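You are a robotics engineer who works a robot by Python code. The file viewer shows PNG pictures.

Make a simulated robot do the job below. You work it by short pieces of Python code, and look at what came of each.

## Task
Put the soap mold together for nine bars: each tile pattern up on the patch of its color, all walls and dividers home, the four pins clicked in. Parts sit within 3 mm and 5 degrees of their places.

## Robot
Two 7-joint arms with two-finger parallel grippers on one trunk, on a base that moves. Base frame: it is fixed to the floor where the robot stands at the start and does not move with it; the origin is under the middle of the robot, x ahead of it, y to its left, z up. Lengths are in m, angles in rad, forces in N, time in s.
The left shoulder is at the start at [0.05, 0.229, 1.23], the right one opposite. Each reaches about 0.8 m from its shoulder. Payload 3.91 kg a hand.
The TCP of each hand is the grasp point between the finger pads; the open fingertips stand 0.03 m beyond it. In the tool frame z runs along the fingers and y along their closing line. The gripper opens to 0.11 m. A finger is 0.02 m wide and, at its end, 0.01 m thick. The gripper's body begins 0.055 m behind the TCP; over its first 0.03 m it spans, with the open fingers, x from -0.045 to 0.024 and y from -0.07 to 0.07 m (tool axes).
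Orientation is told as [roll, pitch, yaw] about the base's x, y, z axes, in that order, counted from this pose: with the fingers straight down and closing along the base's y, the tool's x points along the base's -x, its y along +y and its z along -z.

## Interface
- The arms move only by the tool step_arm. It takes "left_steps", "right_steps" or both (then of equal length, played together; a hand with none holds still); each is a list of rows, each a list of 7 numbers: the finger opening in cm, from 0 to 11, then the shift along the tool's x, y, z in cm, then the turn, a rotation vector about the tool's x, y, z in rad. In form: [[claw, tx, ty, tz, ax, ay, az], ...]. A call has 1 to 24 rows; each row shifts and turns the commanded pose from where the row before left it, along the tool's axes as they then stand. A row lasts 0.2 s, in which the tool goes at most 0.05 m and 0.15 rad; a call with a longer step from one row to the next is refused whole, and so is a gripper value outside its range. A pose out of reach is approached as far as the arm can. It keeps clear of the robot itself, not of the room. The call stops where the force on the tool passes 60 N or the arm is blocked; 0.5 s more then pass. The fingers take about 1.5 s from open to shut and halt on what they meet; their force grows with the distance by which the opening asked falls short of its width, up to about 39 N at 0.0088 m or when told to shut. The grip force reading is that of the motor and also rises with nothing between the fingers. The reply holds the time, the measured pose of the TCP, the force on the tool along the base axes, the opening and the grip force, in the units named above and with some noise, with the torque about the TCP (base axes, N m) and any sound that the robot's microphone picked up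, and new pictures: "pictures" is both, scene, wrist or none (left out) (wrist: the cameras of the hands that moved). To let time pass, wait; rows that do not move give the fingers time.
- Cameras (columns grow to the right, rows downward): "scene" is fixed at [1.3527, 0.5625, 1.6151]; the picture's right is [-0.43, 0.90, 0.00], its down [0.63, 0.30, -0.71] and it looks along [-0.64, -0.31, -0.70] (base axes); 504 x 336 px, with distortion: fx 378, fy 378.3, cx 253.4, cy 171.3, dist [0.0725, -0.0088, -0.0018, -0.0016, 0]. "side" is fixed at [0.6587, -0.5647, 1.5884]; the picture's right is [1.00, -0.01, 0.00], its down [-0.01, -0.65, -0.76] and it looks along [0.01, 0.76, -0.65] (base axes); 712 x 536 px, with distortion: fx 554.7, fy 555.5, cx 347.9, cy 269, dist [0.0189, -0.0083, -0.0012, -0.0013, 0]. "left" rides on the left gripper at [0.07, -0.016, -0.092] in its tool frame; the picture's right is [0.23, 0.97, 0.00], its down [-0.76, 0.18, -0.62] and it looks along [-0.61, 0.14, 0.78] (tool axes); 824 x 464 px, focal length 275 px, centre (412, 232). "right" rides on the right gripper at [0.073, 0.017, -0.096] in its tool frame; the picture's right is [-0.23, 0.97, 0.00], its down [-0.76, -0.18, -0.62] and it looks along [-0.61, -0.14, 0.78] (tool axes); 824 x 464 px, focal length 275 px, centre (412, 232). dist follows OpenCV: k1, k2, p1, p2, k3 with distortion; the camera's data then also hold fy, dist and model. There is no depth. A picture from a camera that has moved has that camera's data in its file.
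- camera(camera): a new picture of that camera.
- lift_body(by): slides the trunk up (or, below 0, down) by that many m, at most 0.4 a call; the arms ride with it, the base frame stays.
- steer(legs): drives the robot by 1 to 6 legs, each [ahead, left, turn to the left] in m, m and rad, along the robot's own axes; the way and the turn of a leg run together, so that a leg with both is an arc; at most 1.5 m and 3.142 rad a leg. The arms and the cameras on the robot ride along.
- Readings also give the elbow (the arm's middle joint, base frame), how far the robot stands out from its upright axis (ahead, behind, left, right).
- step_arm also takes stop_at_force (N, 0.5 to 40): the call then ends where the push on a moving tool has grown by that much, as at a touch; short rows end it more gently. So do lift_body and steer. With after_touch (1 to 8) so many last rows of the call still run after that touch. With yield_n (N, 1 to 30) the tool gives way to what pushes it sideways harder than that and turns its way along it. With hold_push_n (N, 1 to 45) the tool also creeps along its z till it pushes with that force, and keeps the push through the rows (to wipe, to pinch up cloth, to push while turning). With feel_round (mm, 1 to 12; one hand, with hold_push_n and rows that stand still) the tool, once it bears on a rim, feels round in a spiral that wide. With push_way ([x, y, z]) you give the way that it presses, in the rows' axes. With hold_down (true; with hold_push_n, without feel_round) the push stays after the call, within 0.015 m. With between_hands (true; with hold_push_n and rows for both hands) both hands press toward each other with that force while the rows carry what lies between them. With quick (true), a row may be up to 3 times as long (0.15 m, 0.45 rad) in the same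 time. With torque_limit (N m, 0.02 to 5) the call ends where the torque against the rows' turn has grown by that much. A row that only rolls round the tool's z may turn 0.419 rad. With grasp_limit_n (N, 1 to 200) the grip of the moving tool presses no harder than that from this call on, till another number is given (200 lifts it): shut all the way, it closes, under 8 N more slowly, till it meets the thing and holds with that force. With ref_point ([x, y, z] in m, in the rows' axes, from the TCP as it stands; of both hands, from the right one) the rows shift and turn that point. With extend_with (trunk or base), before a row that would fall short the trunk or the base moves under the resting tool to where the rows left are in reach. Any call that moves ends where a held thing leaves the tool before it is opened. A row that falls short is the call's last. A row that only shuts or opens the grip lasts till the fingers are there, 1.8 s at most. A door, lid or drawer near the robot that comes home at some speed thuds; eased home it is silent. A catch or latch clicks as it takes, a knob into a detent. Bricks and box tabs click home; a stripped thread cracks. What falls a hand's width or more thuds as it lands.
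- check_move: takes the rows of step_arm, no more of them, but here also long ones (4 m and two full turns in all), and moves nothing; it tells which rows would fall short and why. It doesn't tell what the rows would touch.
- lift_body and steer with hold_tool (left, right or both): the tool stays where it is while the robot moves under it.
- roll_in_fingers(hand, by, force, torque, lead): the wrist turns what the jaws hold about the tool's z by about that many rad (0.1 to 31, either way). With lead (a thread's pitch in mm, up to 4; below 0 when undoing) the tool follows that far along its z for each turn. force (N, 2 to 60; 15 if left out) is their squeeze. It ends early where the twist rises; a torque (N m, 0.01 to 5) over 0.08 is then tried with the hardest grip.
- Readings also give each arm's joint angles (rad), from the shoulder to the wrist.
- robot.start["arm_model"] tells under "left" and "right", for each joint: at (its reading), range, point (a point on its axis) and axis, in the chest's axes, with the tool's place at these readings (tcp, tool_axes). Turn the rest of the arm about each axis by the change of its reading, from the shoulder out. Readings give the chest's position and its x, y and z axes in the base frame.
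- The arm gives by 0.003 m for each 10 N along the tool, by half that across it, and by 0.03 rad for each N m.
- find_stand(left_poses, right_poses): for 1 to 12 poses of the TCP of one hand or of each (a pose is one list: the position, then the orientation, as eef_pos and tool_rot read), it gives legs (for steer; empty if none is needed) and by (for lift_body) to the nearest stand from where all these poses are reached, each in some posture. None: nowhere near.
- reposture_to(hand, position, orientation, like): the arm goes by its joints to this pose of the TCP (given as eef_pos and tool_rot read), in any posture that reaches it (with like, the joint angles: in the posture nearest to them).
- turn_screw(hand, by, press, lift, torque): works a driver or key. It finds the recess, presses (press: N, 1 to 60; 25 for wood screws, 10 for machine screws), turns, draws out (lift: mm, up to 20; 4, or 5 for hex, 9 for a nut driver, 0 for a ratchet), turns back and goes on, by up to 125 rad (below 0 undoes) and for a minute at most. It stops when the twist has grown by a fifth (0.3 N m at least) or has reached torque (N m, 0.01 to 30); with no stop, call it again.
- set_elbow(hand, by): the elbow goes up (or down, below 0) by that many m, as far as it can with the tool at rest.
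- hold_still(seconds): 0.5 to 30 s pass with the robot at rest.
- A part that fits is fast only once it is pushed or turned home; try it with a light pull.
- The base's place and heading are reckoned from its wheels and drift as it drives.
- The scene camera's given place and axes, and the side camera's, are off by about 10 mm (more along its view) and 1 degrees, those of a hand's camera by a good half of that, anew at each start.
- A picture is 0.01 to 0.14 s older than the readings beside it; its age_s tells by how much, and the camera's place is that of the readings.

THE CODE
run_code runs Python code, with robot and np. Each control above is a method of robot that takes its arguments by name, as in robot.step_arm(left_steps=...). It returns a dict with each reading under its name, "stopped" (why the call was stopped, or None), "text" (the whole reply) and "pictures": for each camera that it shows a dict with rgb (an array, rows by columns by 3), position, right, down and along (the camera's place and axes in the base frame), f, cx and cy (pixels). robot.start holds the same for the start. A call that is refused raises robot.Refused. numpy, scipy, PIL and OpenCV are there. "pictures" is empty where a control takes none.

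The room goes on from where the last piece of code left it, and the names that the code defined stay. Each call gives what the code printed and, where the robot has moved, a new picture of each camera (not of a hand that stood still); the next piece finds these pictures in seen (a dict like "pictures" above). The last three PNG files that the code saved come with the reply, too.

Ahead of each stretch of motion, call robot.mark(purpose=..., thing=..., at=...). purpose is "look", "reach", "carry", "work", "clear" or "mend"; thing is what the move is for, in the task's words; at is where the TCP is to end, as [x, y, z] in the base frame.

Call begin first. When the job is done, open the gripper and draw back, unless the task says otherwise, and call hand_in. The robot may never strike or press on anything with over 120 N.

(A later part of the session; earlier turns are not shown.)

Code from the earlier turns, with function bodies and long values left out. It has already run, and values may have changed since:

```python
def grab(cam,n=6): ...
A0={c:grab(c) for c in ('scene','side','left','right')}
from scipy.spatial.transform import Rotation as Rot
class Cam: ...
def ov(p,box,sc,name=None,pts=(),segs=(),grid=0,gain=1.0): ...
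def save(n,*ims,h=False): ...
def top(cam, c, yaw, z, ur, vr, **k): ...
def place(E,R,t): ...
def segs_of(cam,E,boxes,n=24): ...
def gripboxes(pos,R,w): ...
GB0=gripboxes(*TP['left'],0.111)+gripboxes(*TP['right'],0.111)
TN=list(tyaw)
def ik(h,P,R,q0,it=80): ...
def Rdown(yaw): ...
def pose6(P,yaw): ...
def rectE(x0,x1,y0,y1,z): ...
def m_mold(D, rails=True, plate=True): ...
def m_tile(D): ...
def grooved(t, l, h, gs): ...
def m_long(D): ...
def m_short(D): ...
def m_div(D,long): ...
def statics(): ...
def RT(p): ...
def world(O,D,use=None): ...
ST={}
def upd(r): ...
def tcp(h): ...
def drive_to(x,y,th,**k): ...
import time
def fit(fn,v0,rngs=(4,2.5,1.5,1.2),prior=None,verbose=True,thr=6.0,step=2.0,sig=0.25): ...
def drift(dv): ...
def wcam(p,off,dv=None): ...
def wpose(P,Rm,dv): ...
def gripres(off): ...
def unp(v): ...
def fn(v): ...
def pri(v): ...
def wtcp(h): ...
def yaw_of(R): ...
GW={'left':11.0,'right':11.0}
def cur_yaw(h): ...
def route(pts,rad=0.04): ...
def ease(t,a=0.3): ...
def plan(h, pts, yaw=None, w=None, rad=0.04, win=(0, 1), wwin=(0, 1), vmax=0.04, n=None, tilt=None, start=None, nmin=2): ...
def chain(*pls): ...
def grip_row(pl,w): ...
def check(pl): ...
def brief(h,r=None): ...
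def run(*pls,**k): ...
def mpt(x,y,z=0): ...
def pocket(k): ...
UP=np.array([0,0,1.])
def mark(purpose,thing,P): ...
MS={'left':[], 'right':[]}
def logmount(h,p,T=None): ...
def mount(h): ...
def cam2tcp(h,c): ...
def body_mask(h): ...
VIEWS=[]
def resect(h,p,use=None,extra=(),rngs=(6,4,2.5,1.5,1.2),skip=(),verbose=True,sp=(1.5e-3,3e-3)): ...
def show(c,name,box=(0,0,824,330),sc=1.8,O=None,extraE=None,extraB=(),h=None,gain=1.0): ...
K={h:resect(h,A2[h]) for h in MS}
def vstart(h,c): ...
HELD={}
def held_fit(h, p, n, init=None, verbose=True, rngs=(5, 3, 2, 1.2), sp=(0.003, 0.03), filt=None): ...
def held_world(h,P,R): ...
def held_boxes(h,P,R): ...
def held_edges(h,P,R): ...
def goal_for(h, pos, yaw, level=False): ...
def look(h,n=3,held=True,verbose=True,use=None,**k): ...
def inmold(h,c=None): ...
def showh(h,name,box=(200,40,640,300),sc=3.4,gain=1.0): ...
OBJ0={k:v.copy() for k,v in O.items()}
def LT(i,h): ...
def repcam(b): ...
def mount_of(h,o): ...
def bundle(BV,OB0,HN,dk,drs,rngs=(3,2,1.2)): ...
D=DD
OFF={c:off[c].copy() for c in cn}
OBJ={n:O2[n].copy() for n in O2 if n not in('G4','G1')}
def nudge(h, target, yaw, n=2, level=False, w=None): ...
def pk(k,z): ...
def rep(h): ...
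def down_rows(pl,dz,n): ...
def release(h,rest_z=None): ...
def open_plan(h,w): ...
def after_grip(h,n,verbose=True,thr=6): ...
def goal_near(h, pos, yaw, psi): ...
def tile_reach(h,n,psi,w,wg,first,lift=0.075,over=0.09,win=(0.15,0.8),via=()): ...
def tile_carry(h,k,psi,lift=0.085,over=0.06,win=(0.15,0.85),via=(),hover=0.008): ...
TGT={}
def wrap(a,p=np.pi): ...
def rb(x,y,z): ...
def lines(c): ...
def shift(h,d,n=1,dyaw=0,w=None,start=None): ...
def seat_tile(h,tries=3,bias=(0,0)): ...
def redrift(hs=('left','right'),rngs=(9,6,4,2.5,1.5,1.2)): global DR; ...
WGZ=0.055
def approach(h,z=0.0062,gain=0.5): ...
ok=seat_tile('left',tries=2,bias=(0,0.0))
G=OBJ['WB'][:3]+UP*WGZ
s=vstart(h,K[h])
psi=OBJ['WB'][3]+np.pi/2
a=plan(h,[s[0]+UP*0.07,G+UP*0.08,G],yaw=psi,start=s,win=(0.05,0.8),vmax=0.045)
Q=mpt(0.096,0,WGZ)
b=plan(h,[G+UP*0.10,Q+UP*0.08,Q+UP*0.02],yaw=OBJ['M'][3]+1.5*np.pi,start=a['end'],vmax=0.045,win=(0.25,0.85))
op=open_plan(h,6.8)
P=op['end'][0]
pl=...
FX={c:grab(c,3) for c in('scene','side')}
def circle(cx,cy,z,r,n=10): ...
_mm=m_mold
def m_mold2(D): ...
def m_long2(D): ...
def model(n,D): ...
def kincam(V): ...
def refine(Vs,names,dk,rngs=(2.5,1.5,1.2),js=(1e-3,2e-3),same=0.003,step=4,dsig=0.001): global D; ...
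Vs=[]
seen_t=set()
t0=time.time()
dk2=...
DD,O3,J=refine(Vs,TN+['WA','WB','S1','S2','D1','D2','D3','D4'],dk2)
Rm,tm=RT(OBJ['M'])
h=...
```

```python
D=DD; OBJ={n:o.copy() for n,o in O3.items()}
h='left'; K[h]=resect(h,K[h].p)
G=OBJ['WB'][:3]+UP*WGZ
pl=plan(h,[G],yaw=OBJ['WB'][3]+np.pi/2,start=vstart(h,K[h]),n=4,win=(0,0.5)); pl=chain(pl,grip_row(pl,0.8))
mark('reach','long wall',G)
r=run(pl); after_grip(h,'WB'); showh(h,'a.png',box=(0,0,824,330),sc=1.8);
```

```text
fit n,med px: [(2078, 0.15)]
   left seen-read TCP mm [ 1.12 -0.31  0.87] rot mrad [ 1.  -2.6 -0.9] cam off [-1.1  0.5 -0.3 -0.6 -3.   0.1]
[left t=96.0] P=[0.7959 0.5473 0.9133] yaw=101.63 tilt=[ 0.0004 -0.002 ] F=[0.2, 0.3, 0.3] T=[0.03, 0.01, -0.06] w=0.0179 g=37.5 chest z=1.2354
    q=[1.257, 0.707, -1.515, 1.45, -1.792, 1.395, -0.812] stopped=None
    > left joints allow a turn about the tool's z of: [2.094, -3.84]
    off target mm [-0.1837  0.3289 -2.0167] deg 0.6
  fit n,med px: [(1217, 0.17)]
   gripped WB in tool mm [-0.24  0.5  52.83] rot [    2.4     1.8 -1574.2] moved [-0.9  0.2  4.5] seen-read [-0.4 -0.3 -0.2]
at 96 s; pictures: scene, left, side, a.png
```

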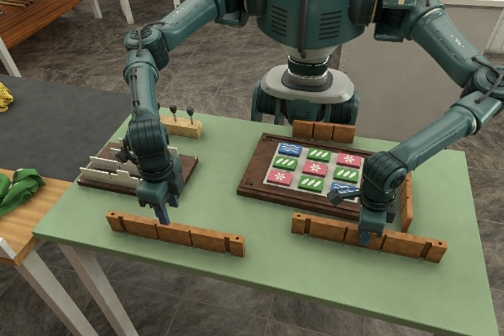

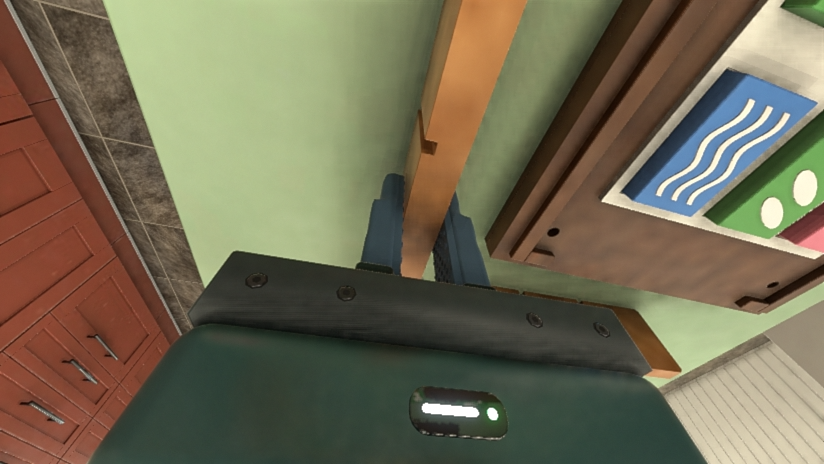

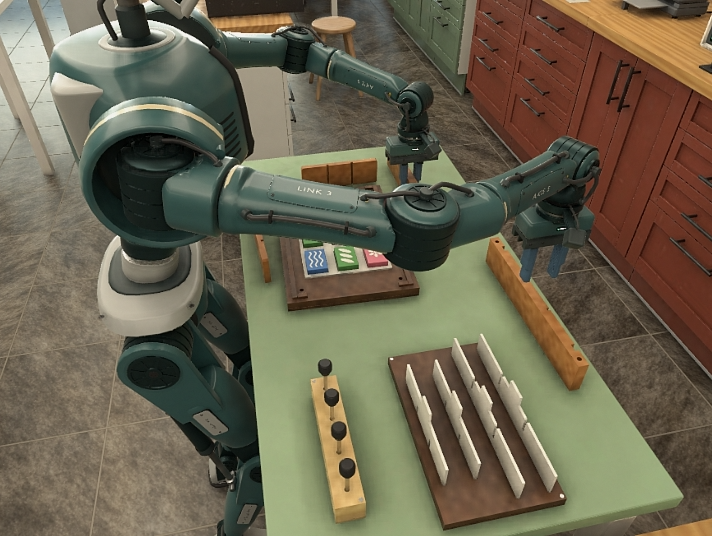

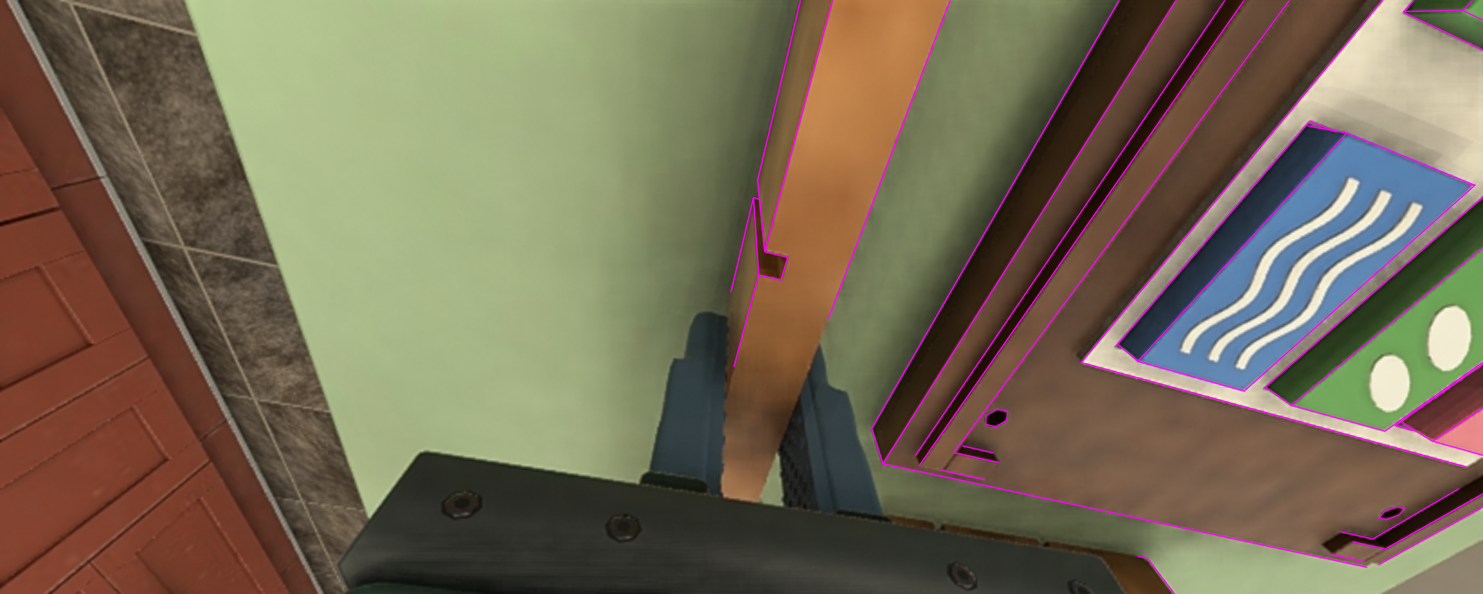

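```python
XW=0.0959
def turn_plan(h,start,P1,y1,N=24,a=0.08,zf=None):
    P0,R0,y0,w=start; t=np.arange(N+1)/N; u=ease(t,0.3); f=ease(t,a)
    Ps=P0+(P1-P0)*u[:,None]
    if zf is not None: Ps[:,2]=P0[2]+(P1[2]-P0[2])*ease((t-zf)/(1-zf),0.4)
    T0=Rot.from_matrix(R0@Rdown(y0).T).as_rotvec()
    Rs=[Rot.from_rotvec(T0*(1-k)).as_matrix()@Rdown(y0+(y1-y0)*k) for k in f]
    rows=[[float(w),*map(float,100*(Ps[k+1]-Ps[k])@Rs[k]),*map(float,Rot.from_matrix(Rs[k].T@Rs[k+1]).as_rotvec())] for k in range(N)]
    return dict(h=h,rows=rows,Ps=Ps,Rs=Rs,end=(Ps[-1],Rs[-1],y1,w))
s=vstart(h,K[h]); Q,y,a=goal_near(h,mpt(XW,0,0),OBJ['M'][3],s[2]+np.pi); TGT[h]=([XW,0],a); print(np.degrees(y),a)
p1=plan(h,[s[0]+UP*0.088],start=s,n=5)
p2=turn_plan(h,p1['end'],Q+UP*0.032,y,zf=0.7); print(np.abs(np.array(p2['rows'])[:,6]).max())
c1=check(chain(p1,p2)); print(c1); assert c1.startswith('every')
mark('carry','long wall',Q)
r=run(p1); assert not r['stopped'] and ST['left_gripper_width']>0.016
r=run(p2)
WS=(2e-4,3e-4,3e-5,2e-3,2e-3,2e-3)
look(h,sp=WS); rep(h); showh(h,'a.png',box=(0,0,824,330),sc=1.8);
```

```text
279.2042269658947 3.141592653589793
0.1404747847918211
every row is in reach
[left t=97.5] P=[0.7954 0.5455 1.0011] yaw=101.58 tilt=[-0.0008 -0.0012] F=[0.4, 0.0, -2.5] T=[0.0, 0.0, 0.0] w=0.0179 g=37.1 chest z=1.2354
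    q=[1.393, 0.744, -1.447, 1.538, -1.703, 1.567, -0.78] stopped=None
    > left joints allow a turn about the tool's z of: [2.094, -3.84]
    off target mm [-0.1461 -1.4887 -0.0467] deg 0.09
[left t=102.6] P=[0.7267 0.3851 0.9673] yaw=279.03 tilt=[0.0046 0.0028] F=[0.5, -0.4, -2.5] T=[-0.01, -0.01, -0.01] w=0.0179 g=37.5 chest z=1.2336
    q=[1.216, 0.51, -1.391, 1.838, -1.864, 1.656, 2.819] stopped=None
    > left joints allow a turn about the tool's z of: [5.76, -0.175]
    off target mm [ 0.0559 -0.1958  0.8137] deg -0.17
  fit n,med px: [(488, 0.17)]
   held WB t mm [-0.41  0.03 52.86] change mm/mrad [ 0.5  0.2 -0.   5.6 -8.   0.9] sd [0.02 0.08 0.03 1.03 0.31 0.32]
  fit n,med px: [(1988, 0.17)]
   left seen-read TCP mm [-0.86 -1.24  0.62] rot mrad [-3.6  1.1  0.1] cam off [-2.  -0.5 -0.2 -2.2 -0.8  1.8]
   part in mold mm [94.22 -1.39 33.4 ] yaw mrad 3139.6 tilt [-4.3  9. ]
at 103 s; pictures: scene, left, side, a.png
```

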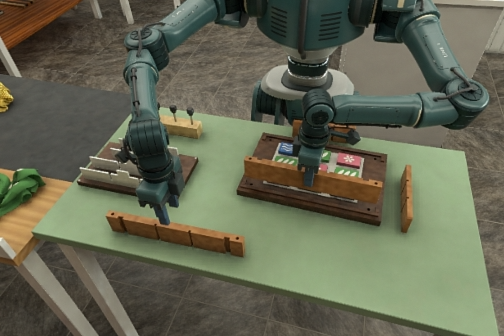

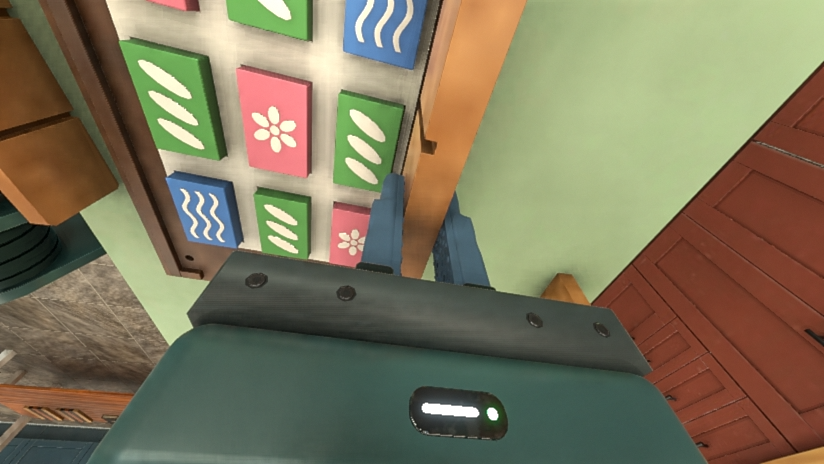

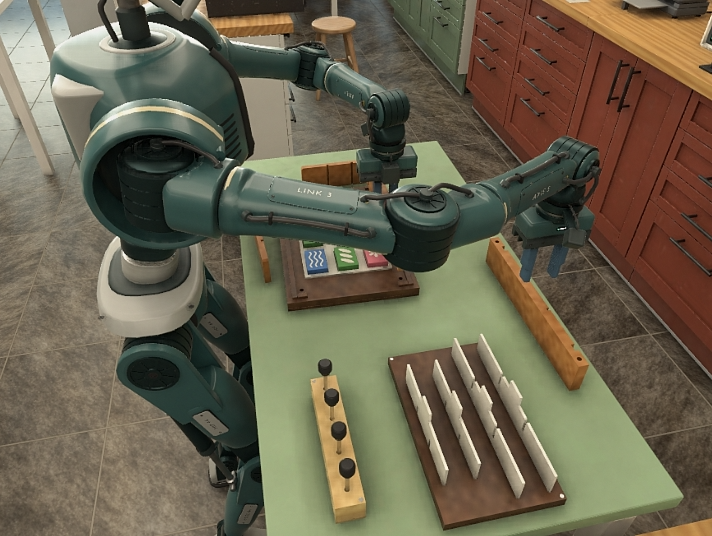

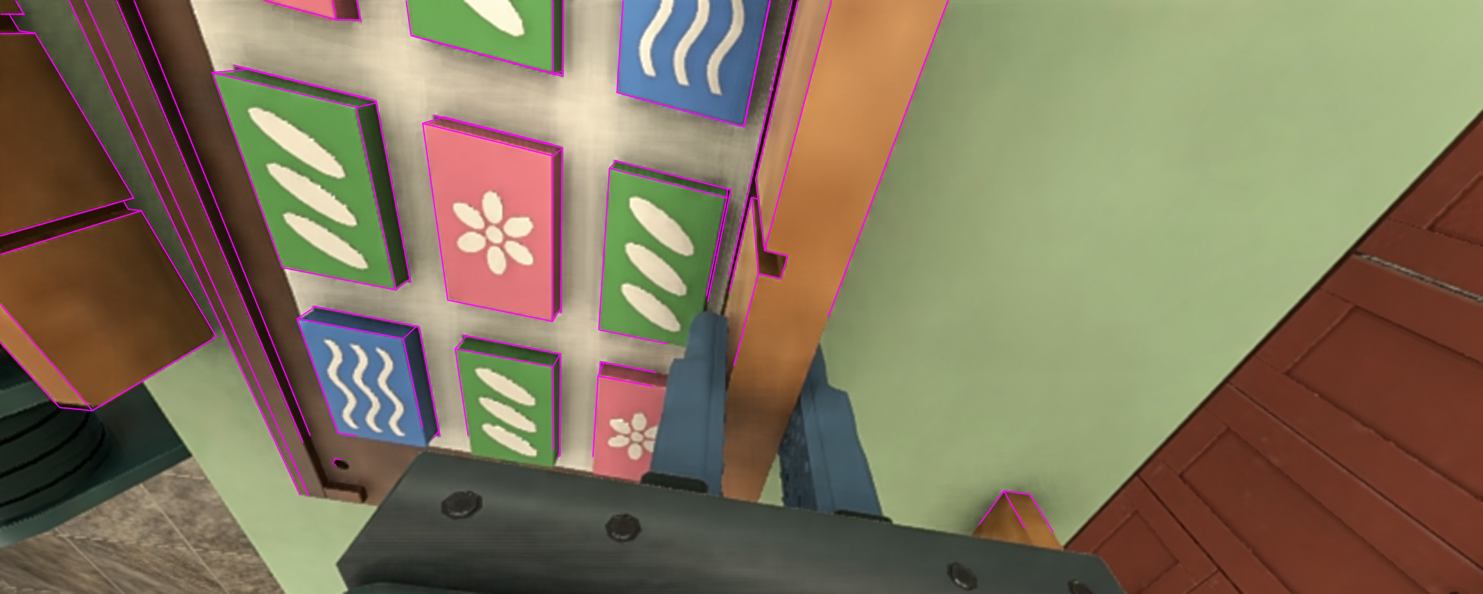

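```python
# fixed cameras against the refined model (start pictures)
for c in('scene','side'):
    E,B=world({n:OBJ[n] for n in('M','WA','S1','S2','D1','D2','D3','D4')},D); B=B+GB0+[(*RT(OBJ0['WB']),lo,hi) for lo,hi in model('WB',D)[1]]
    v=fit(lambda v:[(Cam(A0[c]).moved(v),E,B)],OFF[c],rngs=(1.5,1.2),prior=lambda v:(v-OFF[c])/np.repeat([2e-3,2e-3],3),step=1.5); print(c,((v-OFF[c])*1e3).round(1)); OFF[c]=v
n_,Ra,ta=VIEWS[-2]['held']; _,Rb,tb=HELD[h]
HELD[h]=(n_,Ra@Rot.from_rotvec(0.4*Rot.from_matrix(Ra.T@Rb).as_rotvec()).as_matrix(),0.6*ta+0.4*tb); rep(h)
def fixed_check(h,cams=('scene','side'),extraB=(),name=None,rngs=(2,1.5,1.2)):
    # the held part's x, y, z, yaw and pitch as the fixed cameras alone see them
    P,R=cam2tcp(h,K[h]); Ro,to=held_world(h,P,R); e,b=model(HELD[h][0],D); _,B=world(OBJ,D); Rm,tm=RT(OBJ['M'])
    B=B+gripboxes(P,R,ST[h+'_gripper_width'])+[(R,P,(-0.06,-0.07,-0.25),(0.04,0.07,-0.054))]+list(extraB); cs=[wcam(grab(c,4),OFF[c]) for c in cams]
    def pose(v): return Rm@Rot.from_rotvec(v[3:]).as_matrix()@Rm.T@Ro,to+Rm@v[:3]
    def f(v):
        R_,t_=pose(v); return [(c,place(e,R_,t_),B+[(R_,t_,lo,hi) for lo,hi in b]) for c in cs]
    v=fit(f,np.zeros(6),rngs=rngs,prior=lambda v:v/np.array([2e-3,2e-3,3e-4,4e-3,3e-3,0.01]),step=1.5)
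    print('   fixed cams differ by mm/mrad',(v*1e3).round(2),'sd',(fit.sd*1e3).round(2))
    if name:
        ims=[]
        for c,E,BB in f(np.zeros(6)):
            uv=c.proj(E.reshape(-1,3)); lo=np.maximum(uv.min(0)-14,0).astype(int); hi=(uv.max(0)+14).astype(int); sc=min(8,750/(hi[1]-lo[1]),1000/(hi[0]-lo[0]))
            ims.append(ov(c.p,(*lo,*hi),sc,segs=segs_of(c,E,BB,8)))
        save(name,*ims,h=True)
    return v
r=run(nudge(h,[XW,0,0.0095],np.pi,n=4,level=0.5))
look(h,sp=(1e-5,1e-4)); rep(h); fixed_check(h,name='b.png'); showh(h,'a.png',box=(250,0,600,300),sc=3.5);
```

```text
fit n,med px: [(2531, 0.14)]
scene [ 0.2  0.2 -0.   0.2 -0.1  0.4]
  fit n,med px: [(3202, 0.11)]
side [-0.4  0.2 -0.7  0.1  0.4 -0.3]
   part in mold mm [94.5  -1.28 33.42] yaw mrad 3139.0 tilt [-1.   4.2]
[left t=104.0] P=[0.7278 0.3873 0.944 ] yaw=279.43 tilt=[0.0031 0.0056] F=[-0.7, -0.2, -2.4] T=[0.03, 0.0, 0.05] w=0.0179 g=37.8 chest z=1.2336
    q=[1.178, 0.508, -1.417, 1.808, -1.909, 1.614, 2.805] stopped=None
    > left joints allow a turn about the tool's z of: [5.76, -0.175]
    off target mm [ 0.8851  2.0001 -0.0004] deg 0.08
  fit n,med px: [(492, 0.25)]
   held WB t mm [-0.3   0.28 52.85] change mm/mrad [ 0.  -0.  -0.   0.1  0.   0.3] sd [0.01 0.01 0.01 0.1  0.09 0.09]
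  fit n,med px: [(2036, 0.2)]
   left seen-read TCP mm [-0.21 -1.83 -0.33] rot mrad [-0.7 -1.6 -2.2] cam off [-1.8 -0.4 -0.1 -0.6 -1.3  1. ]
   part in mold mm [96.46  0.12  9.16] yaw mrad -3139.1 tilt [0.3 4. ]
  fit n,med px: [(209, 0.14), (76, 0.44)]
   fixed cams differ by mm/mrad [-0.59 -0.22 -0.45 -2.41  6.15  0.9 ] sd [0.18 0.23 0.17 1.57 1.93 1.43]
at 104 s; pictures: scene, left, side, b.png, a.png
```

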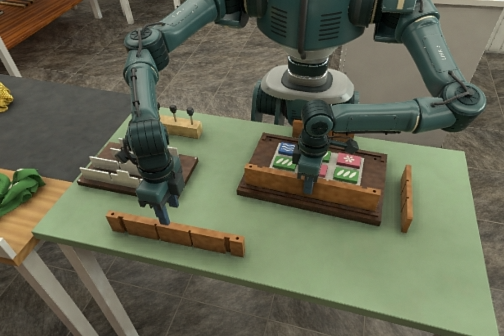

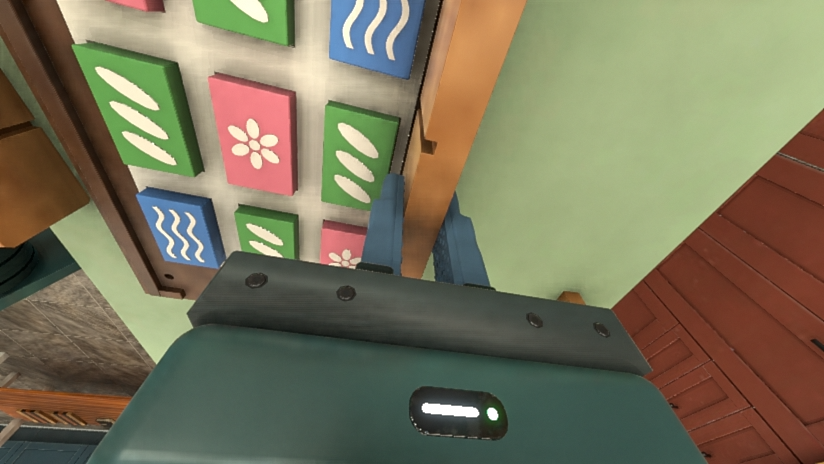

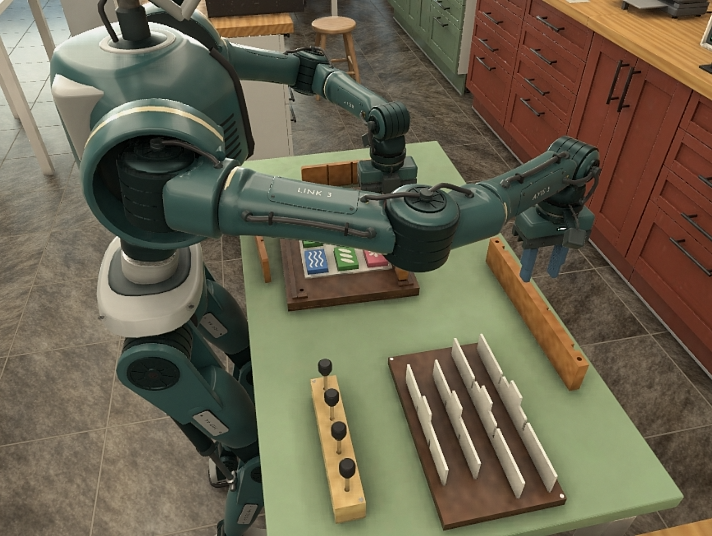

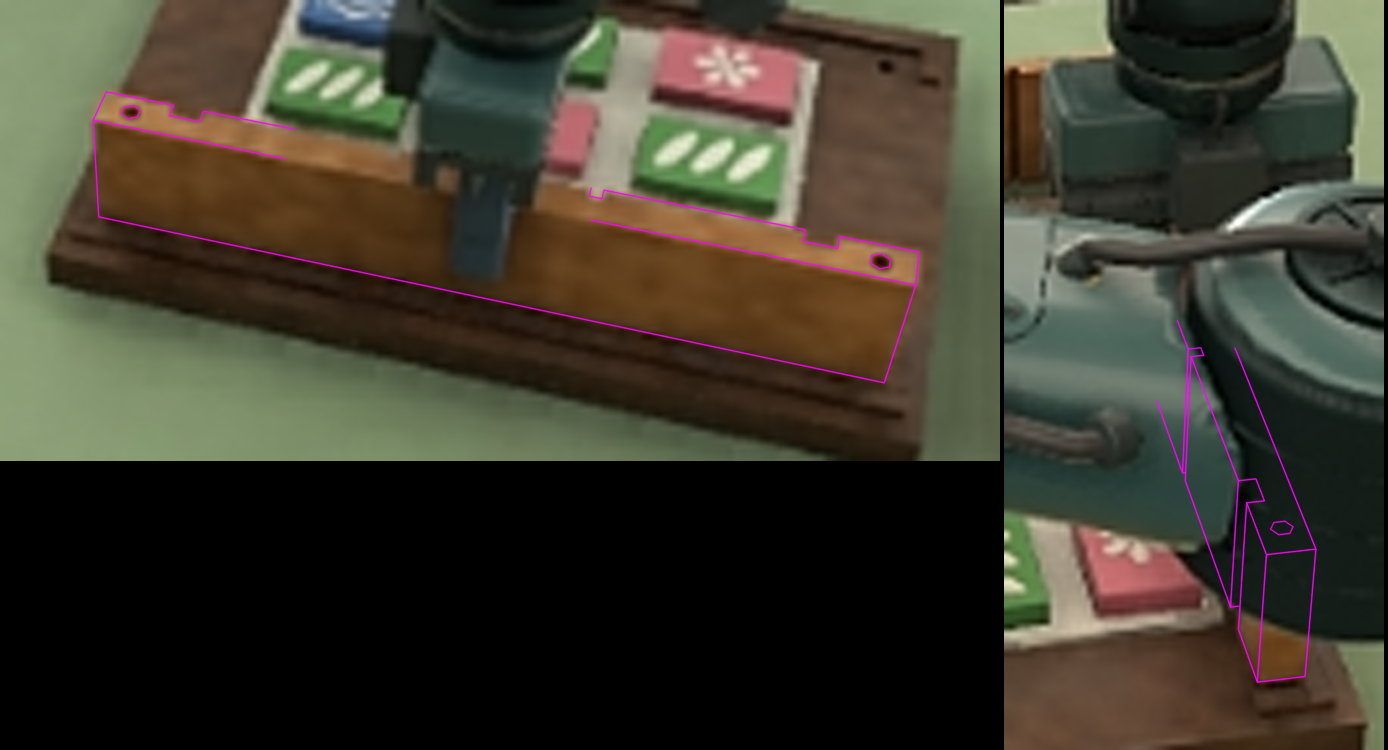

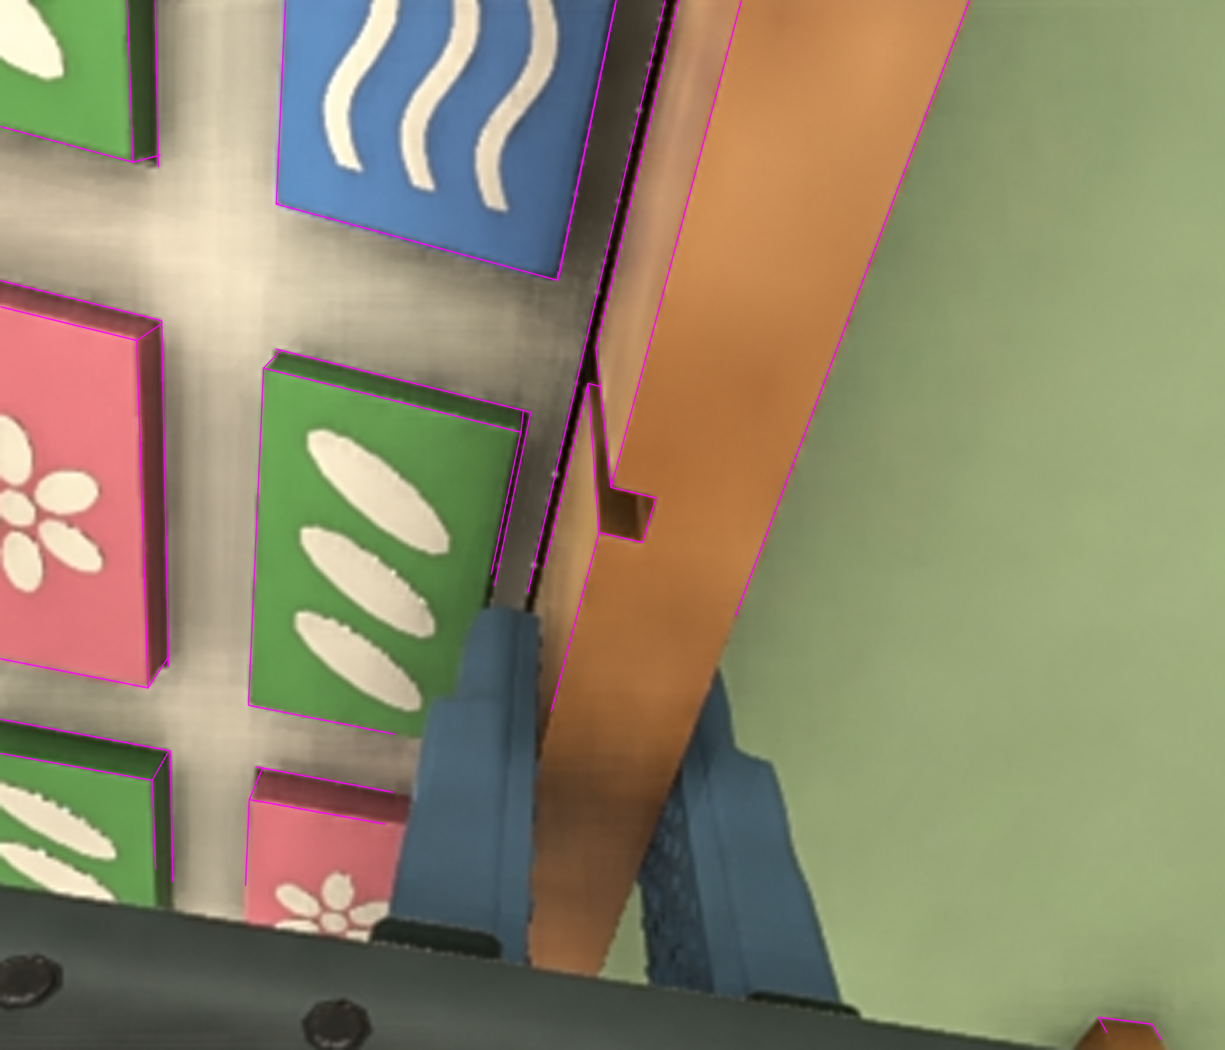

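```python
pl=nudge(h,[XW-0.0001,0,0.0075],np.pi,n=1); pl=chain(pl,down_rows(pl,0.009,4))
r=run(pl,stop_at_force=4)
look(h,sp=(1e-5,1e-4),verbose=False); rep(h); showh(h,'a.png',box=(250,0,600,300),sc=2.5);
```

```text
[left t=105.5] P=[0.7274 0.3867 0.9378] yaw=279.32 tilt=[0.013  0.0011] F=[0.3, 0.2, -1.5] T=[0.16, 0.06, -0.04] w=0.0179 g=37.3 chest z=1.2336
    q=[1.171, 0.508, -1.426, 1.81, -1.925, 1.609, 2.808] stopped=stopped in row 5 (left hand): the force on the tool changed by as much as was asked; the commanded pose now lies on the row's line, as far along as the tool got
    > left joints allow a turn about the tool's z of: [5.76, -0.175]
    > stopped in row 5 (left hand): the force on the tool changed by as much as was asked; the commanded pose now lies on the row's line, as far along as the tool got
    off target mm [0.4455 1.4464 4.7926] deg 0.11
   part in mold mm [95.32  1.23  4.29] yaw mrad -3139.8 tilt [ 8.5 -1.7]
at 105 s; pictures: scene, left, side, a.png
```

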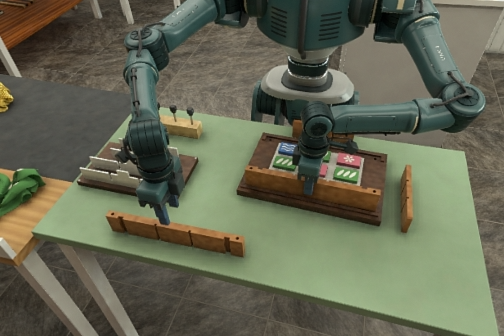

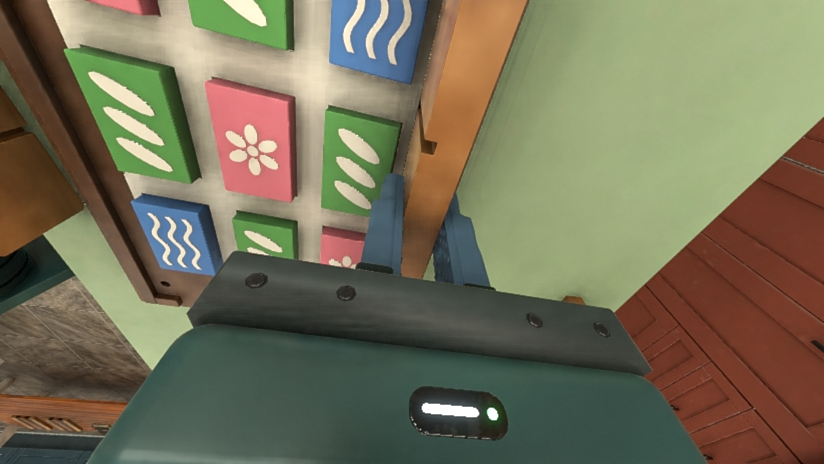

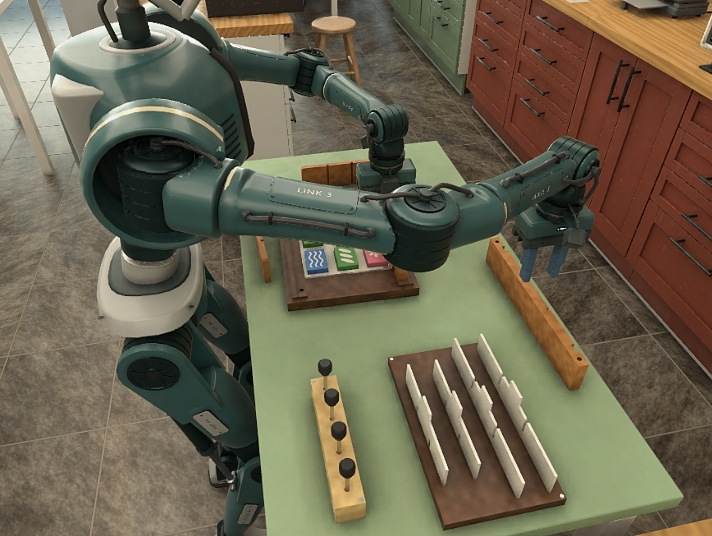

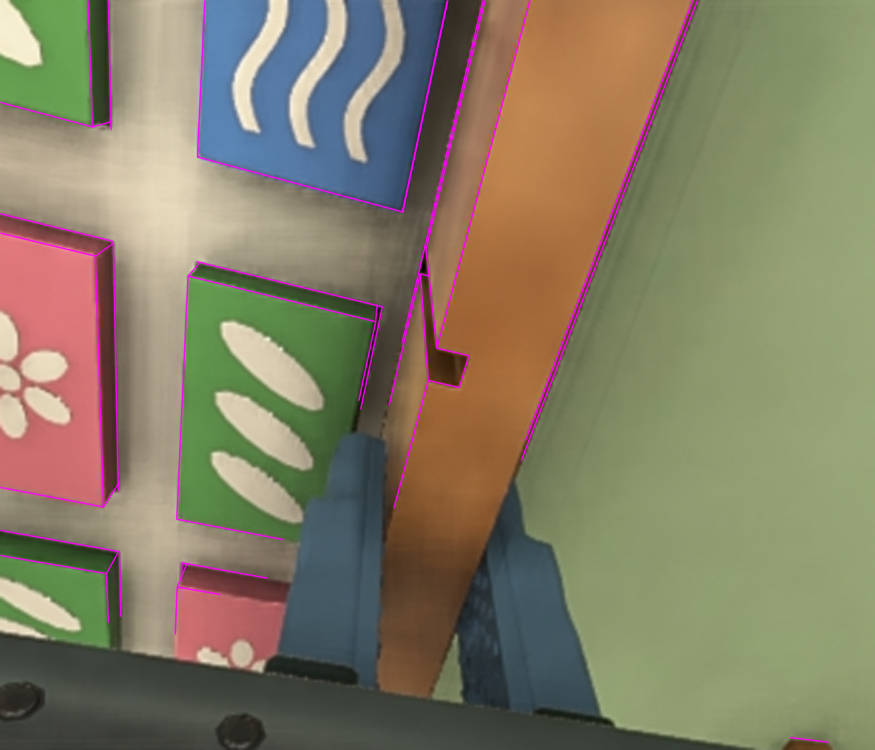

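```python
pl=shift(h,[0.0003,-0.0013,0.0002],n=1); pl=chain(pl,down_rows(pl,0.006,3))
r=run(pl,stop_at_force=5)
look(h,sp=(1e-5,1e-4),verbose=False); rep(h);
```

```text
[left t=107.1] P=[0.7283 0.3857 0.9343] yaw=279.15 tilt=[-0.0039 -0.0006] F=[0.5, 0.9, -2.0] T=[0.01, -0.01, -0.02] w=0.0179 g=37.7 chest z=1.2336
    q=[1.162, 0.51, -1.422, 1.806, -1.929, 1.592, 2.798] stopped=stopped in row 4 (left hand): the force on the tool changed by as much as was asked; the commanded pose now lies on the row's line, as far along as the tool got
    > left joints allow a turn about the tool's z of: [5.76, -0.175]
    > stopped in row 4 (left hand): the force on the tool changed by as much as was asked; the commanded pose now lies on the row's line, as far along as the tool got
    off target mm [1.7759 1.0127 1.3128] deg -0.13
   part in mold mm [95.96 -1.01  0.8 ] yaw mrad 3139.9 tilt [-6.8 -1.4]
at 107 s; pictures: scene, left, side
```

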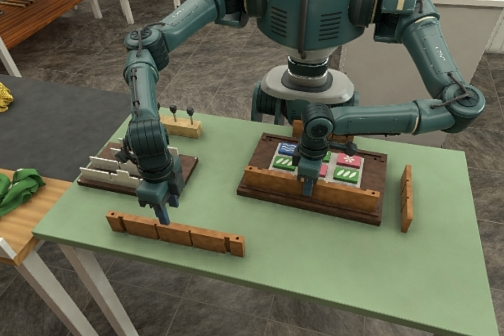

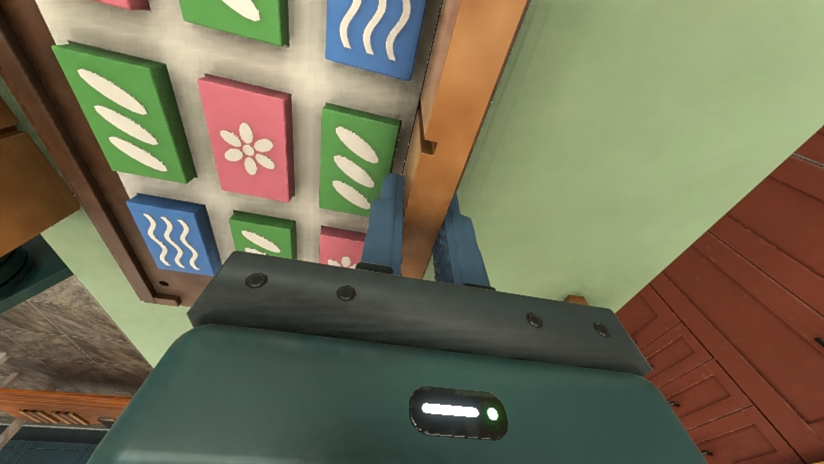

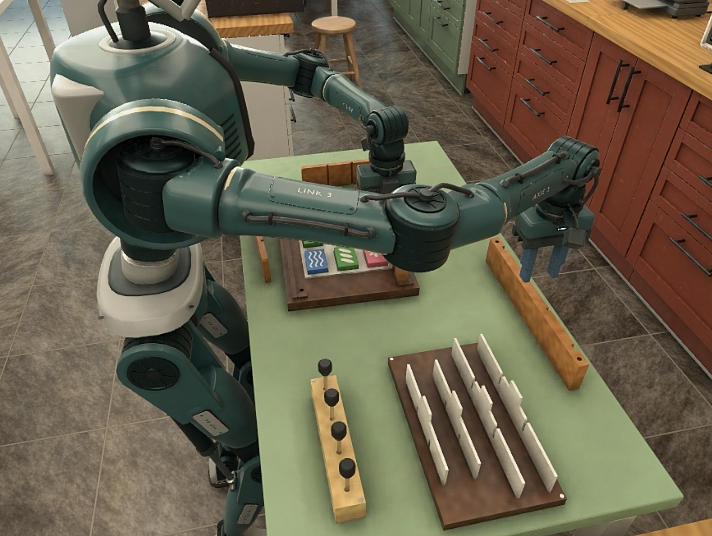

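```python
pl=shift(h,[0,0.0008,-0.0003],n=1); pl=chain(pl,down_rows(pl,0.0015,1))
r=run(pl)
look(h,sp=(1e-5,1e-4),verbose=False); rep(h); v=fixed_check(h,cams=('scene',),name='b.png')
```

```text
[left t=107.6] P=[0.7285 0.3858 0.9342] yaw=279.15 tilt=[-0.0049 -0.0008] F=[0.1, 0.0, 2.3] T=[-0.13, -0.07, 0.04] w=0.0179 g=37.5 chest z=1.2337
    q=[1.161, 0.51, -1.422, 1.805, -1.929, 1.592, 2.794] stopped=None
    > left joints allow a turn about the tool's z of: [5.76, -0.175]
    off target mm [1.7444 0.3837 0.7193] deg 0.06
   part in mold mm [96.07 -1.04  0.58] yaw mrad 3139.2 tilt [-6.8  0.9]
  fit n,med px: [(121, 0.12)]
   fixed cams differ by mm/mrad [-0.18 -0.08 -0.    1.24  1.31  7.54] sd [0.34 0.27 0.29 3.6  2.9  3.52]
at 108 s; pictures: scene, side, b.png
```

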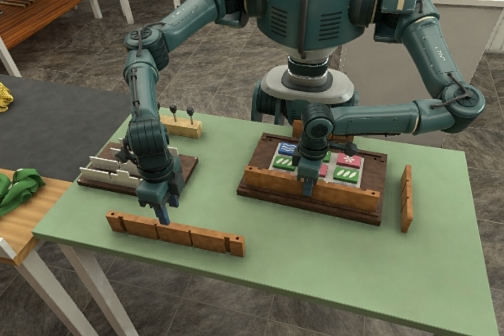

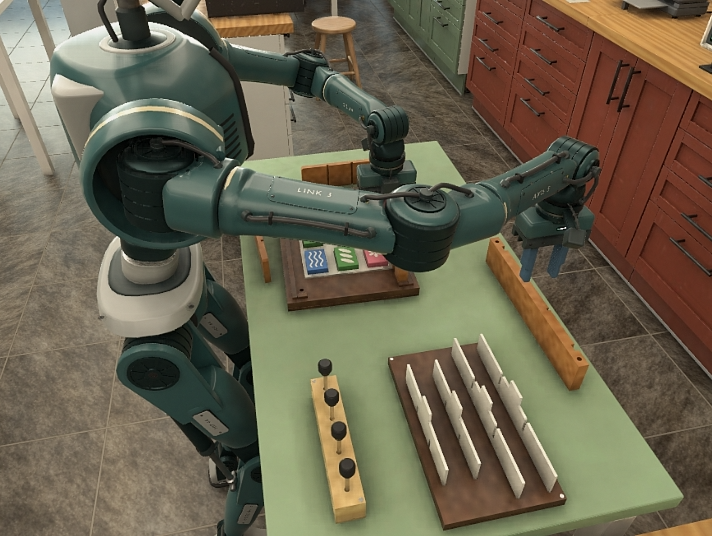

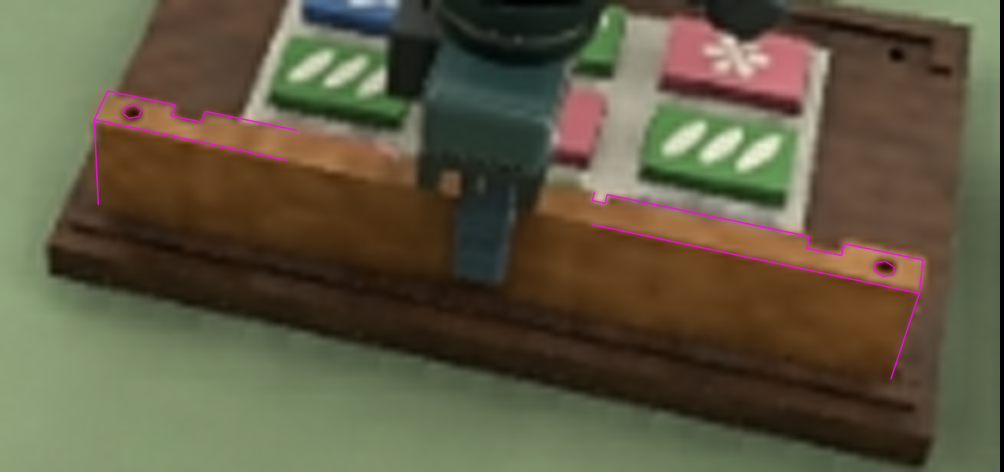

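```python
def pad_front(pl,N,w):
    pl=dict(pl); pl['rows']=[[float(w),0,0,0,0,0,0]]*(N-len(pl['rows']))+pl['rows']; return pl
h='left'; op=open_plan(h,3.2); release(h); OBJ['WB'][:2]=mpt(0.096,-0.0008)[:2]; P=op['end'][0]
G2=OBJ['S2'][:3]+UP*WGZ; psi=OBJ['S2'][3]-np.pi/2; print(np.degrees(psi))
pl=chain(op,plan(h,[P+UP*0.075,G2+UP*0.08],yaw=psi,start=op['end'],win=(0.17,1.0),vmax=0.045,rad=0.03))
G=OBJ['WA'][:3]+UP*WGZ
pr=plan('right',[G+UP*0.04,G],yaw=OBJ['WA'][3]+np.pi/2,n=6,win=(0,0.5)); pr=chain(pr,grip_row(pr,0.8))
c1=check(pl); print(len(pl['rows']),c1); assert c1.startswith('every')
pr=pad_front(pr,len(pl['rows']),GW['right'])
mark('reach','long wall',G)
r=run(pl,pr); h='right'; after_grip(h,'WA'); showh(h,'a.png',box=(0,0,824,330),sc=1.8);
```

```text
191.20408593465154
20 every row is in reach
[left t=112.4] P=[0.6317 0.6116 0.9949] yaw=191.37 tilt=[0.0088 0.0018] F=[-0.4, 0.2, 0.3] T=[0.02, 0.01, 0.0] w=0.0317 g=0.0 chest z=1.2336
    q=[1.182, 1.302, -1.302, 2.119, -1.717, 1.539, 0.806] stopped=None
    > left joints allow a turn about the tool's z of: [3.665, -2.094]
    > right joints allow a turn about the tool's z of: [4.189, -1.745]
    off target mm [ 0.327   1.4527 -0.4167] deg 0.17
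[right t=112.4] P=[0.9757 0.1459 0.9149] yaw=102.15 tilt=[-0.0016  0.0027] F=[0.8, -0.2, 0.6] T=[0.03, -0.06, 0.01] w=0.0176 g=37.5 chest z=1.2336
    q=[1.318, 0.342, -1.494, 0.794, 1.407, -1.4, -1.127] stopped=None
    > left joints allow a turn about the tool's z of: [3.665, -2.094]
    > right joints allow a turn about the tool's z of: [4.189, -1.745]
    off target mm [ 0.6054 -0.9185 -0.4167] deg 0.14
  fit n,med px: [(514, 0.25)]
   gripped WA in tool mm [-1.54 -0.28 55.58] rot [   -0.3     0.6 -1570.7] moved [ 0.6 -1.   2.5] seen-read [ 0.  -1.7  1. ]
at 112 s; pictures: scene, right, left, side, a.png
```

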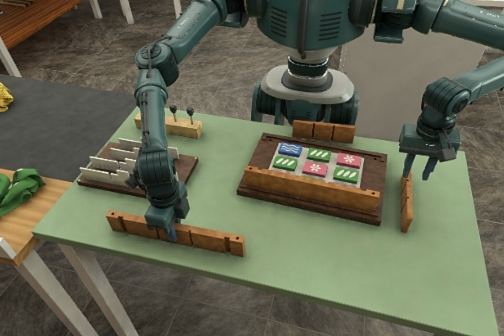

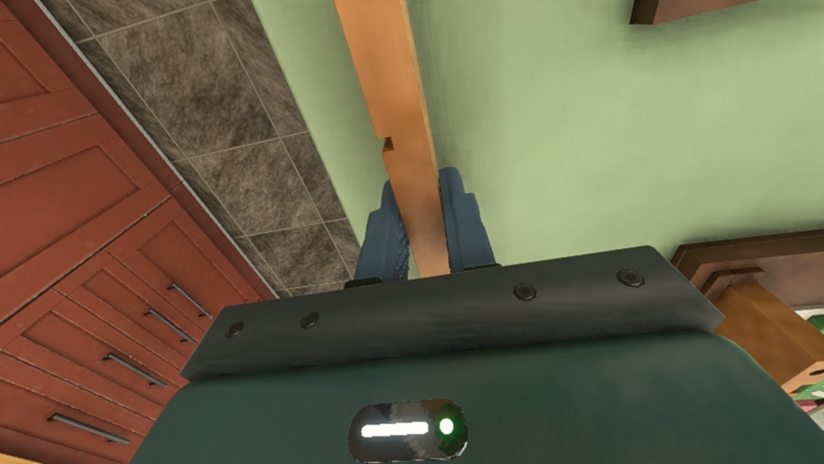

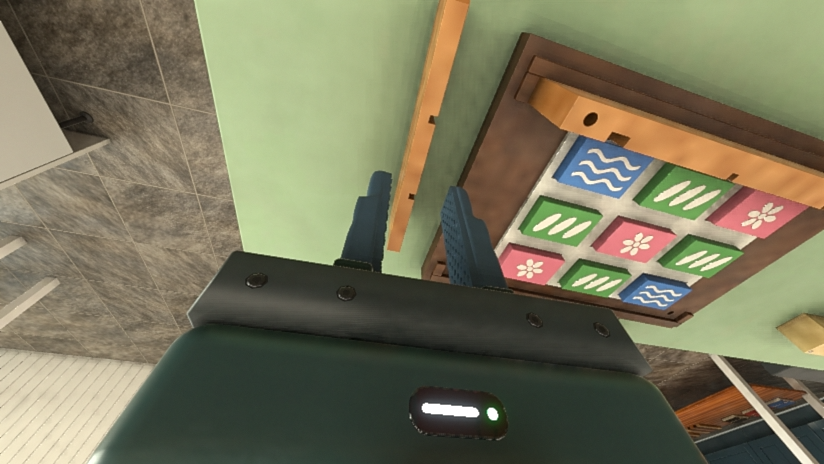

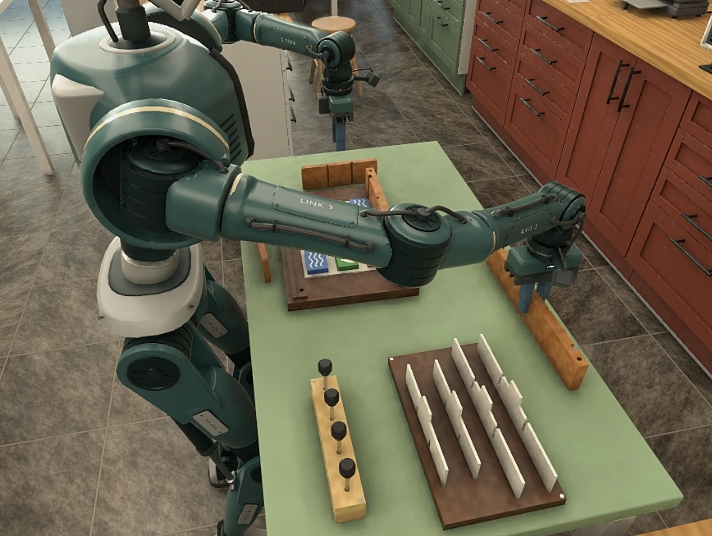

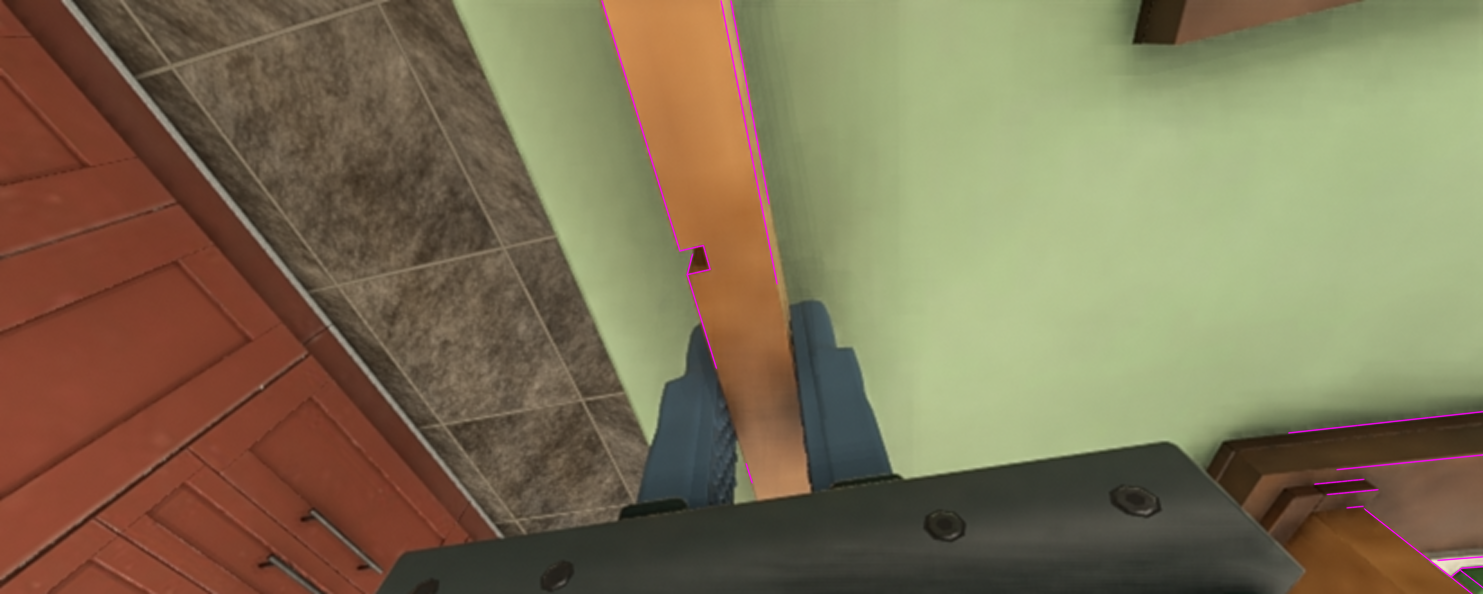

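```python
def refit_obj(hs,names,rngs=(3,2,1.2),full=False,extra=None,osig=(2e-3,2e-3,0.02),verbose=True):
    # poses of placed parts from the last pictures K[h], together with the cameras
    O0={n:OBJ[n].copy() for n in names}; m=6 if full else 3
    def unp(v):
        O=dict(OBJ)
        for i,n in enumerate(names):
            d=v[m*i:m*i+m]; o=np.r_[O0[n],0,0][:6].copy(); o[[0,1,3]]+=d[:3]
            if full: o[[2,4,5]]+=d[3:]
            O[n]=o
        return O,v[m*len(names):].reshape(-1,6)
    def f(v):
        O,J=unp(v); E,B=world(O,D); out=[]
        for h_,j in zip(hs,J):
            c=K[h_].moved(j); bb=list(B)
            for g_ in MS:
                if g_==h_ or g_ in HELD or h_ not in MS:
                    T=cam2tcp(g_,c) if g_==h_ else wtcp(g_); bb+=gripboxes(*T,ST[g_+'_gripper_width'])+(held_boxes(g_,*T) if g_ in HELD else [])
            out.append((c,E,bb))
        return out
    sg=np.r_[np.tile(np.r_[osig,2e-3,0.02,0.02][:m],len(names)),np.tile(np.repeat([1e-3,2e-3],3),len(hs))]
    v=fit(f,np.zeros(len(sg)),rngs=rngs,prior=lambda v:v/sg,step=2.5,verbose=verbose); O,J=unp(v); Rm,tm=RT(OBJ['M'])
    for i,n in enumerate(names):
        print('  ',n,'in mold mm',((O[n][:3]-tm)@Rm*1e3).round(2),'yaw mrad',round(float(wrap(O[n][3]-OBJ['M'][3],np.pi/2))*1e3,1),'tilt',(O[n][4:]*1e3).round(1),'sd',(fit.sd[m*i:m*i+m]*1e3).round(2))
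    return {n:(O[n] if full else O[n][:4]) for n in names}
look('left',verbose=False); OBJ.update(refit_obj(['left'],['WB','S2']))
h='right'; s=vstart(h,K[h]); Q,y,a=goal_near(h,mpt(-XW,0,0),OBJ['M'][3],s[2]); print(np.degrees(y),a)
pr=plan(h,[s[0]+UP*0.11,Q+UP*0.09,Q+UP*0.028],yaw=y,start=s,win=(0.2,0.8),rad=[0.03,0.02],vmax=0.036)
c1=check(pr); print(len(pr['rows']),c1); assert c1.startswith('every')
print(np.array([(p-RT(OBJ['M'])[1])@RT(OBJ['M'])[0] for p in pr['Ps']])[1::2]-[0,0,0.0556])
```

```text
fit n,med px: [(2443, 0.17)]
   WB in mold mm [96.33 -0.54  0.  ] yaw mrad -0.3 tilt [0. 0.] sd [0.02 0.05 0.18]
   S2 in mold mm [ 36.61 237.77 -21.34] yaw mrad 37.4 tilt [0. 0.] sd [0.13 0.04 0.31]
99.00337416361758 0.0
26 every row is in reach
[[ 0.3037 -0.2769 -0.0191]
 [ 0.3037 -0.2769 -0.0012]
 [ 0.3037 -0.2769  0.0345]
 [ 0.2921 -0.2689  0.0828]
 [ 0.2365 -0.2307  0.0889]
 [ 0.1791 -0.1911  0.0891]
 [ 0.1217 -0.1515  0.0893]
 [ 0.0642 -0.112   0.0894]
 [ 0.0068 -0.0724  0.0896]
 [-0.0495 -0.0337  0.0898]
 [-0.0923 -0.0042  0.0826]
 [-0.0962 -0.0015  0.0481]
 [-0.0962 -0.0015  0.0302]]
at 112 s; pictures: scene, side
```

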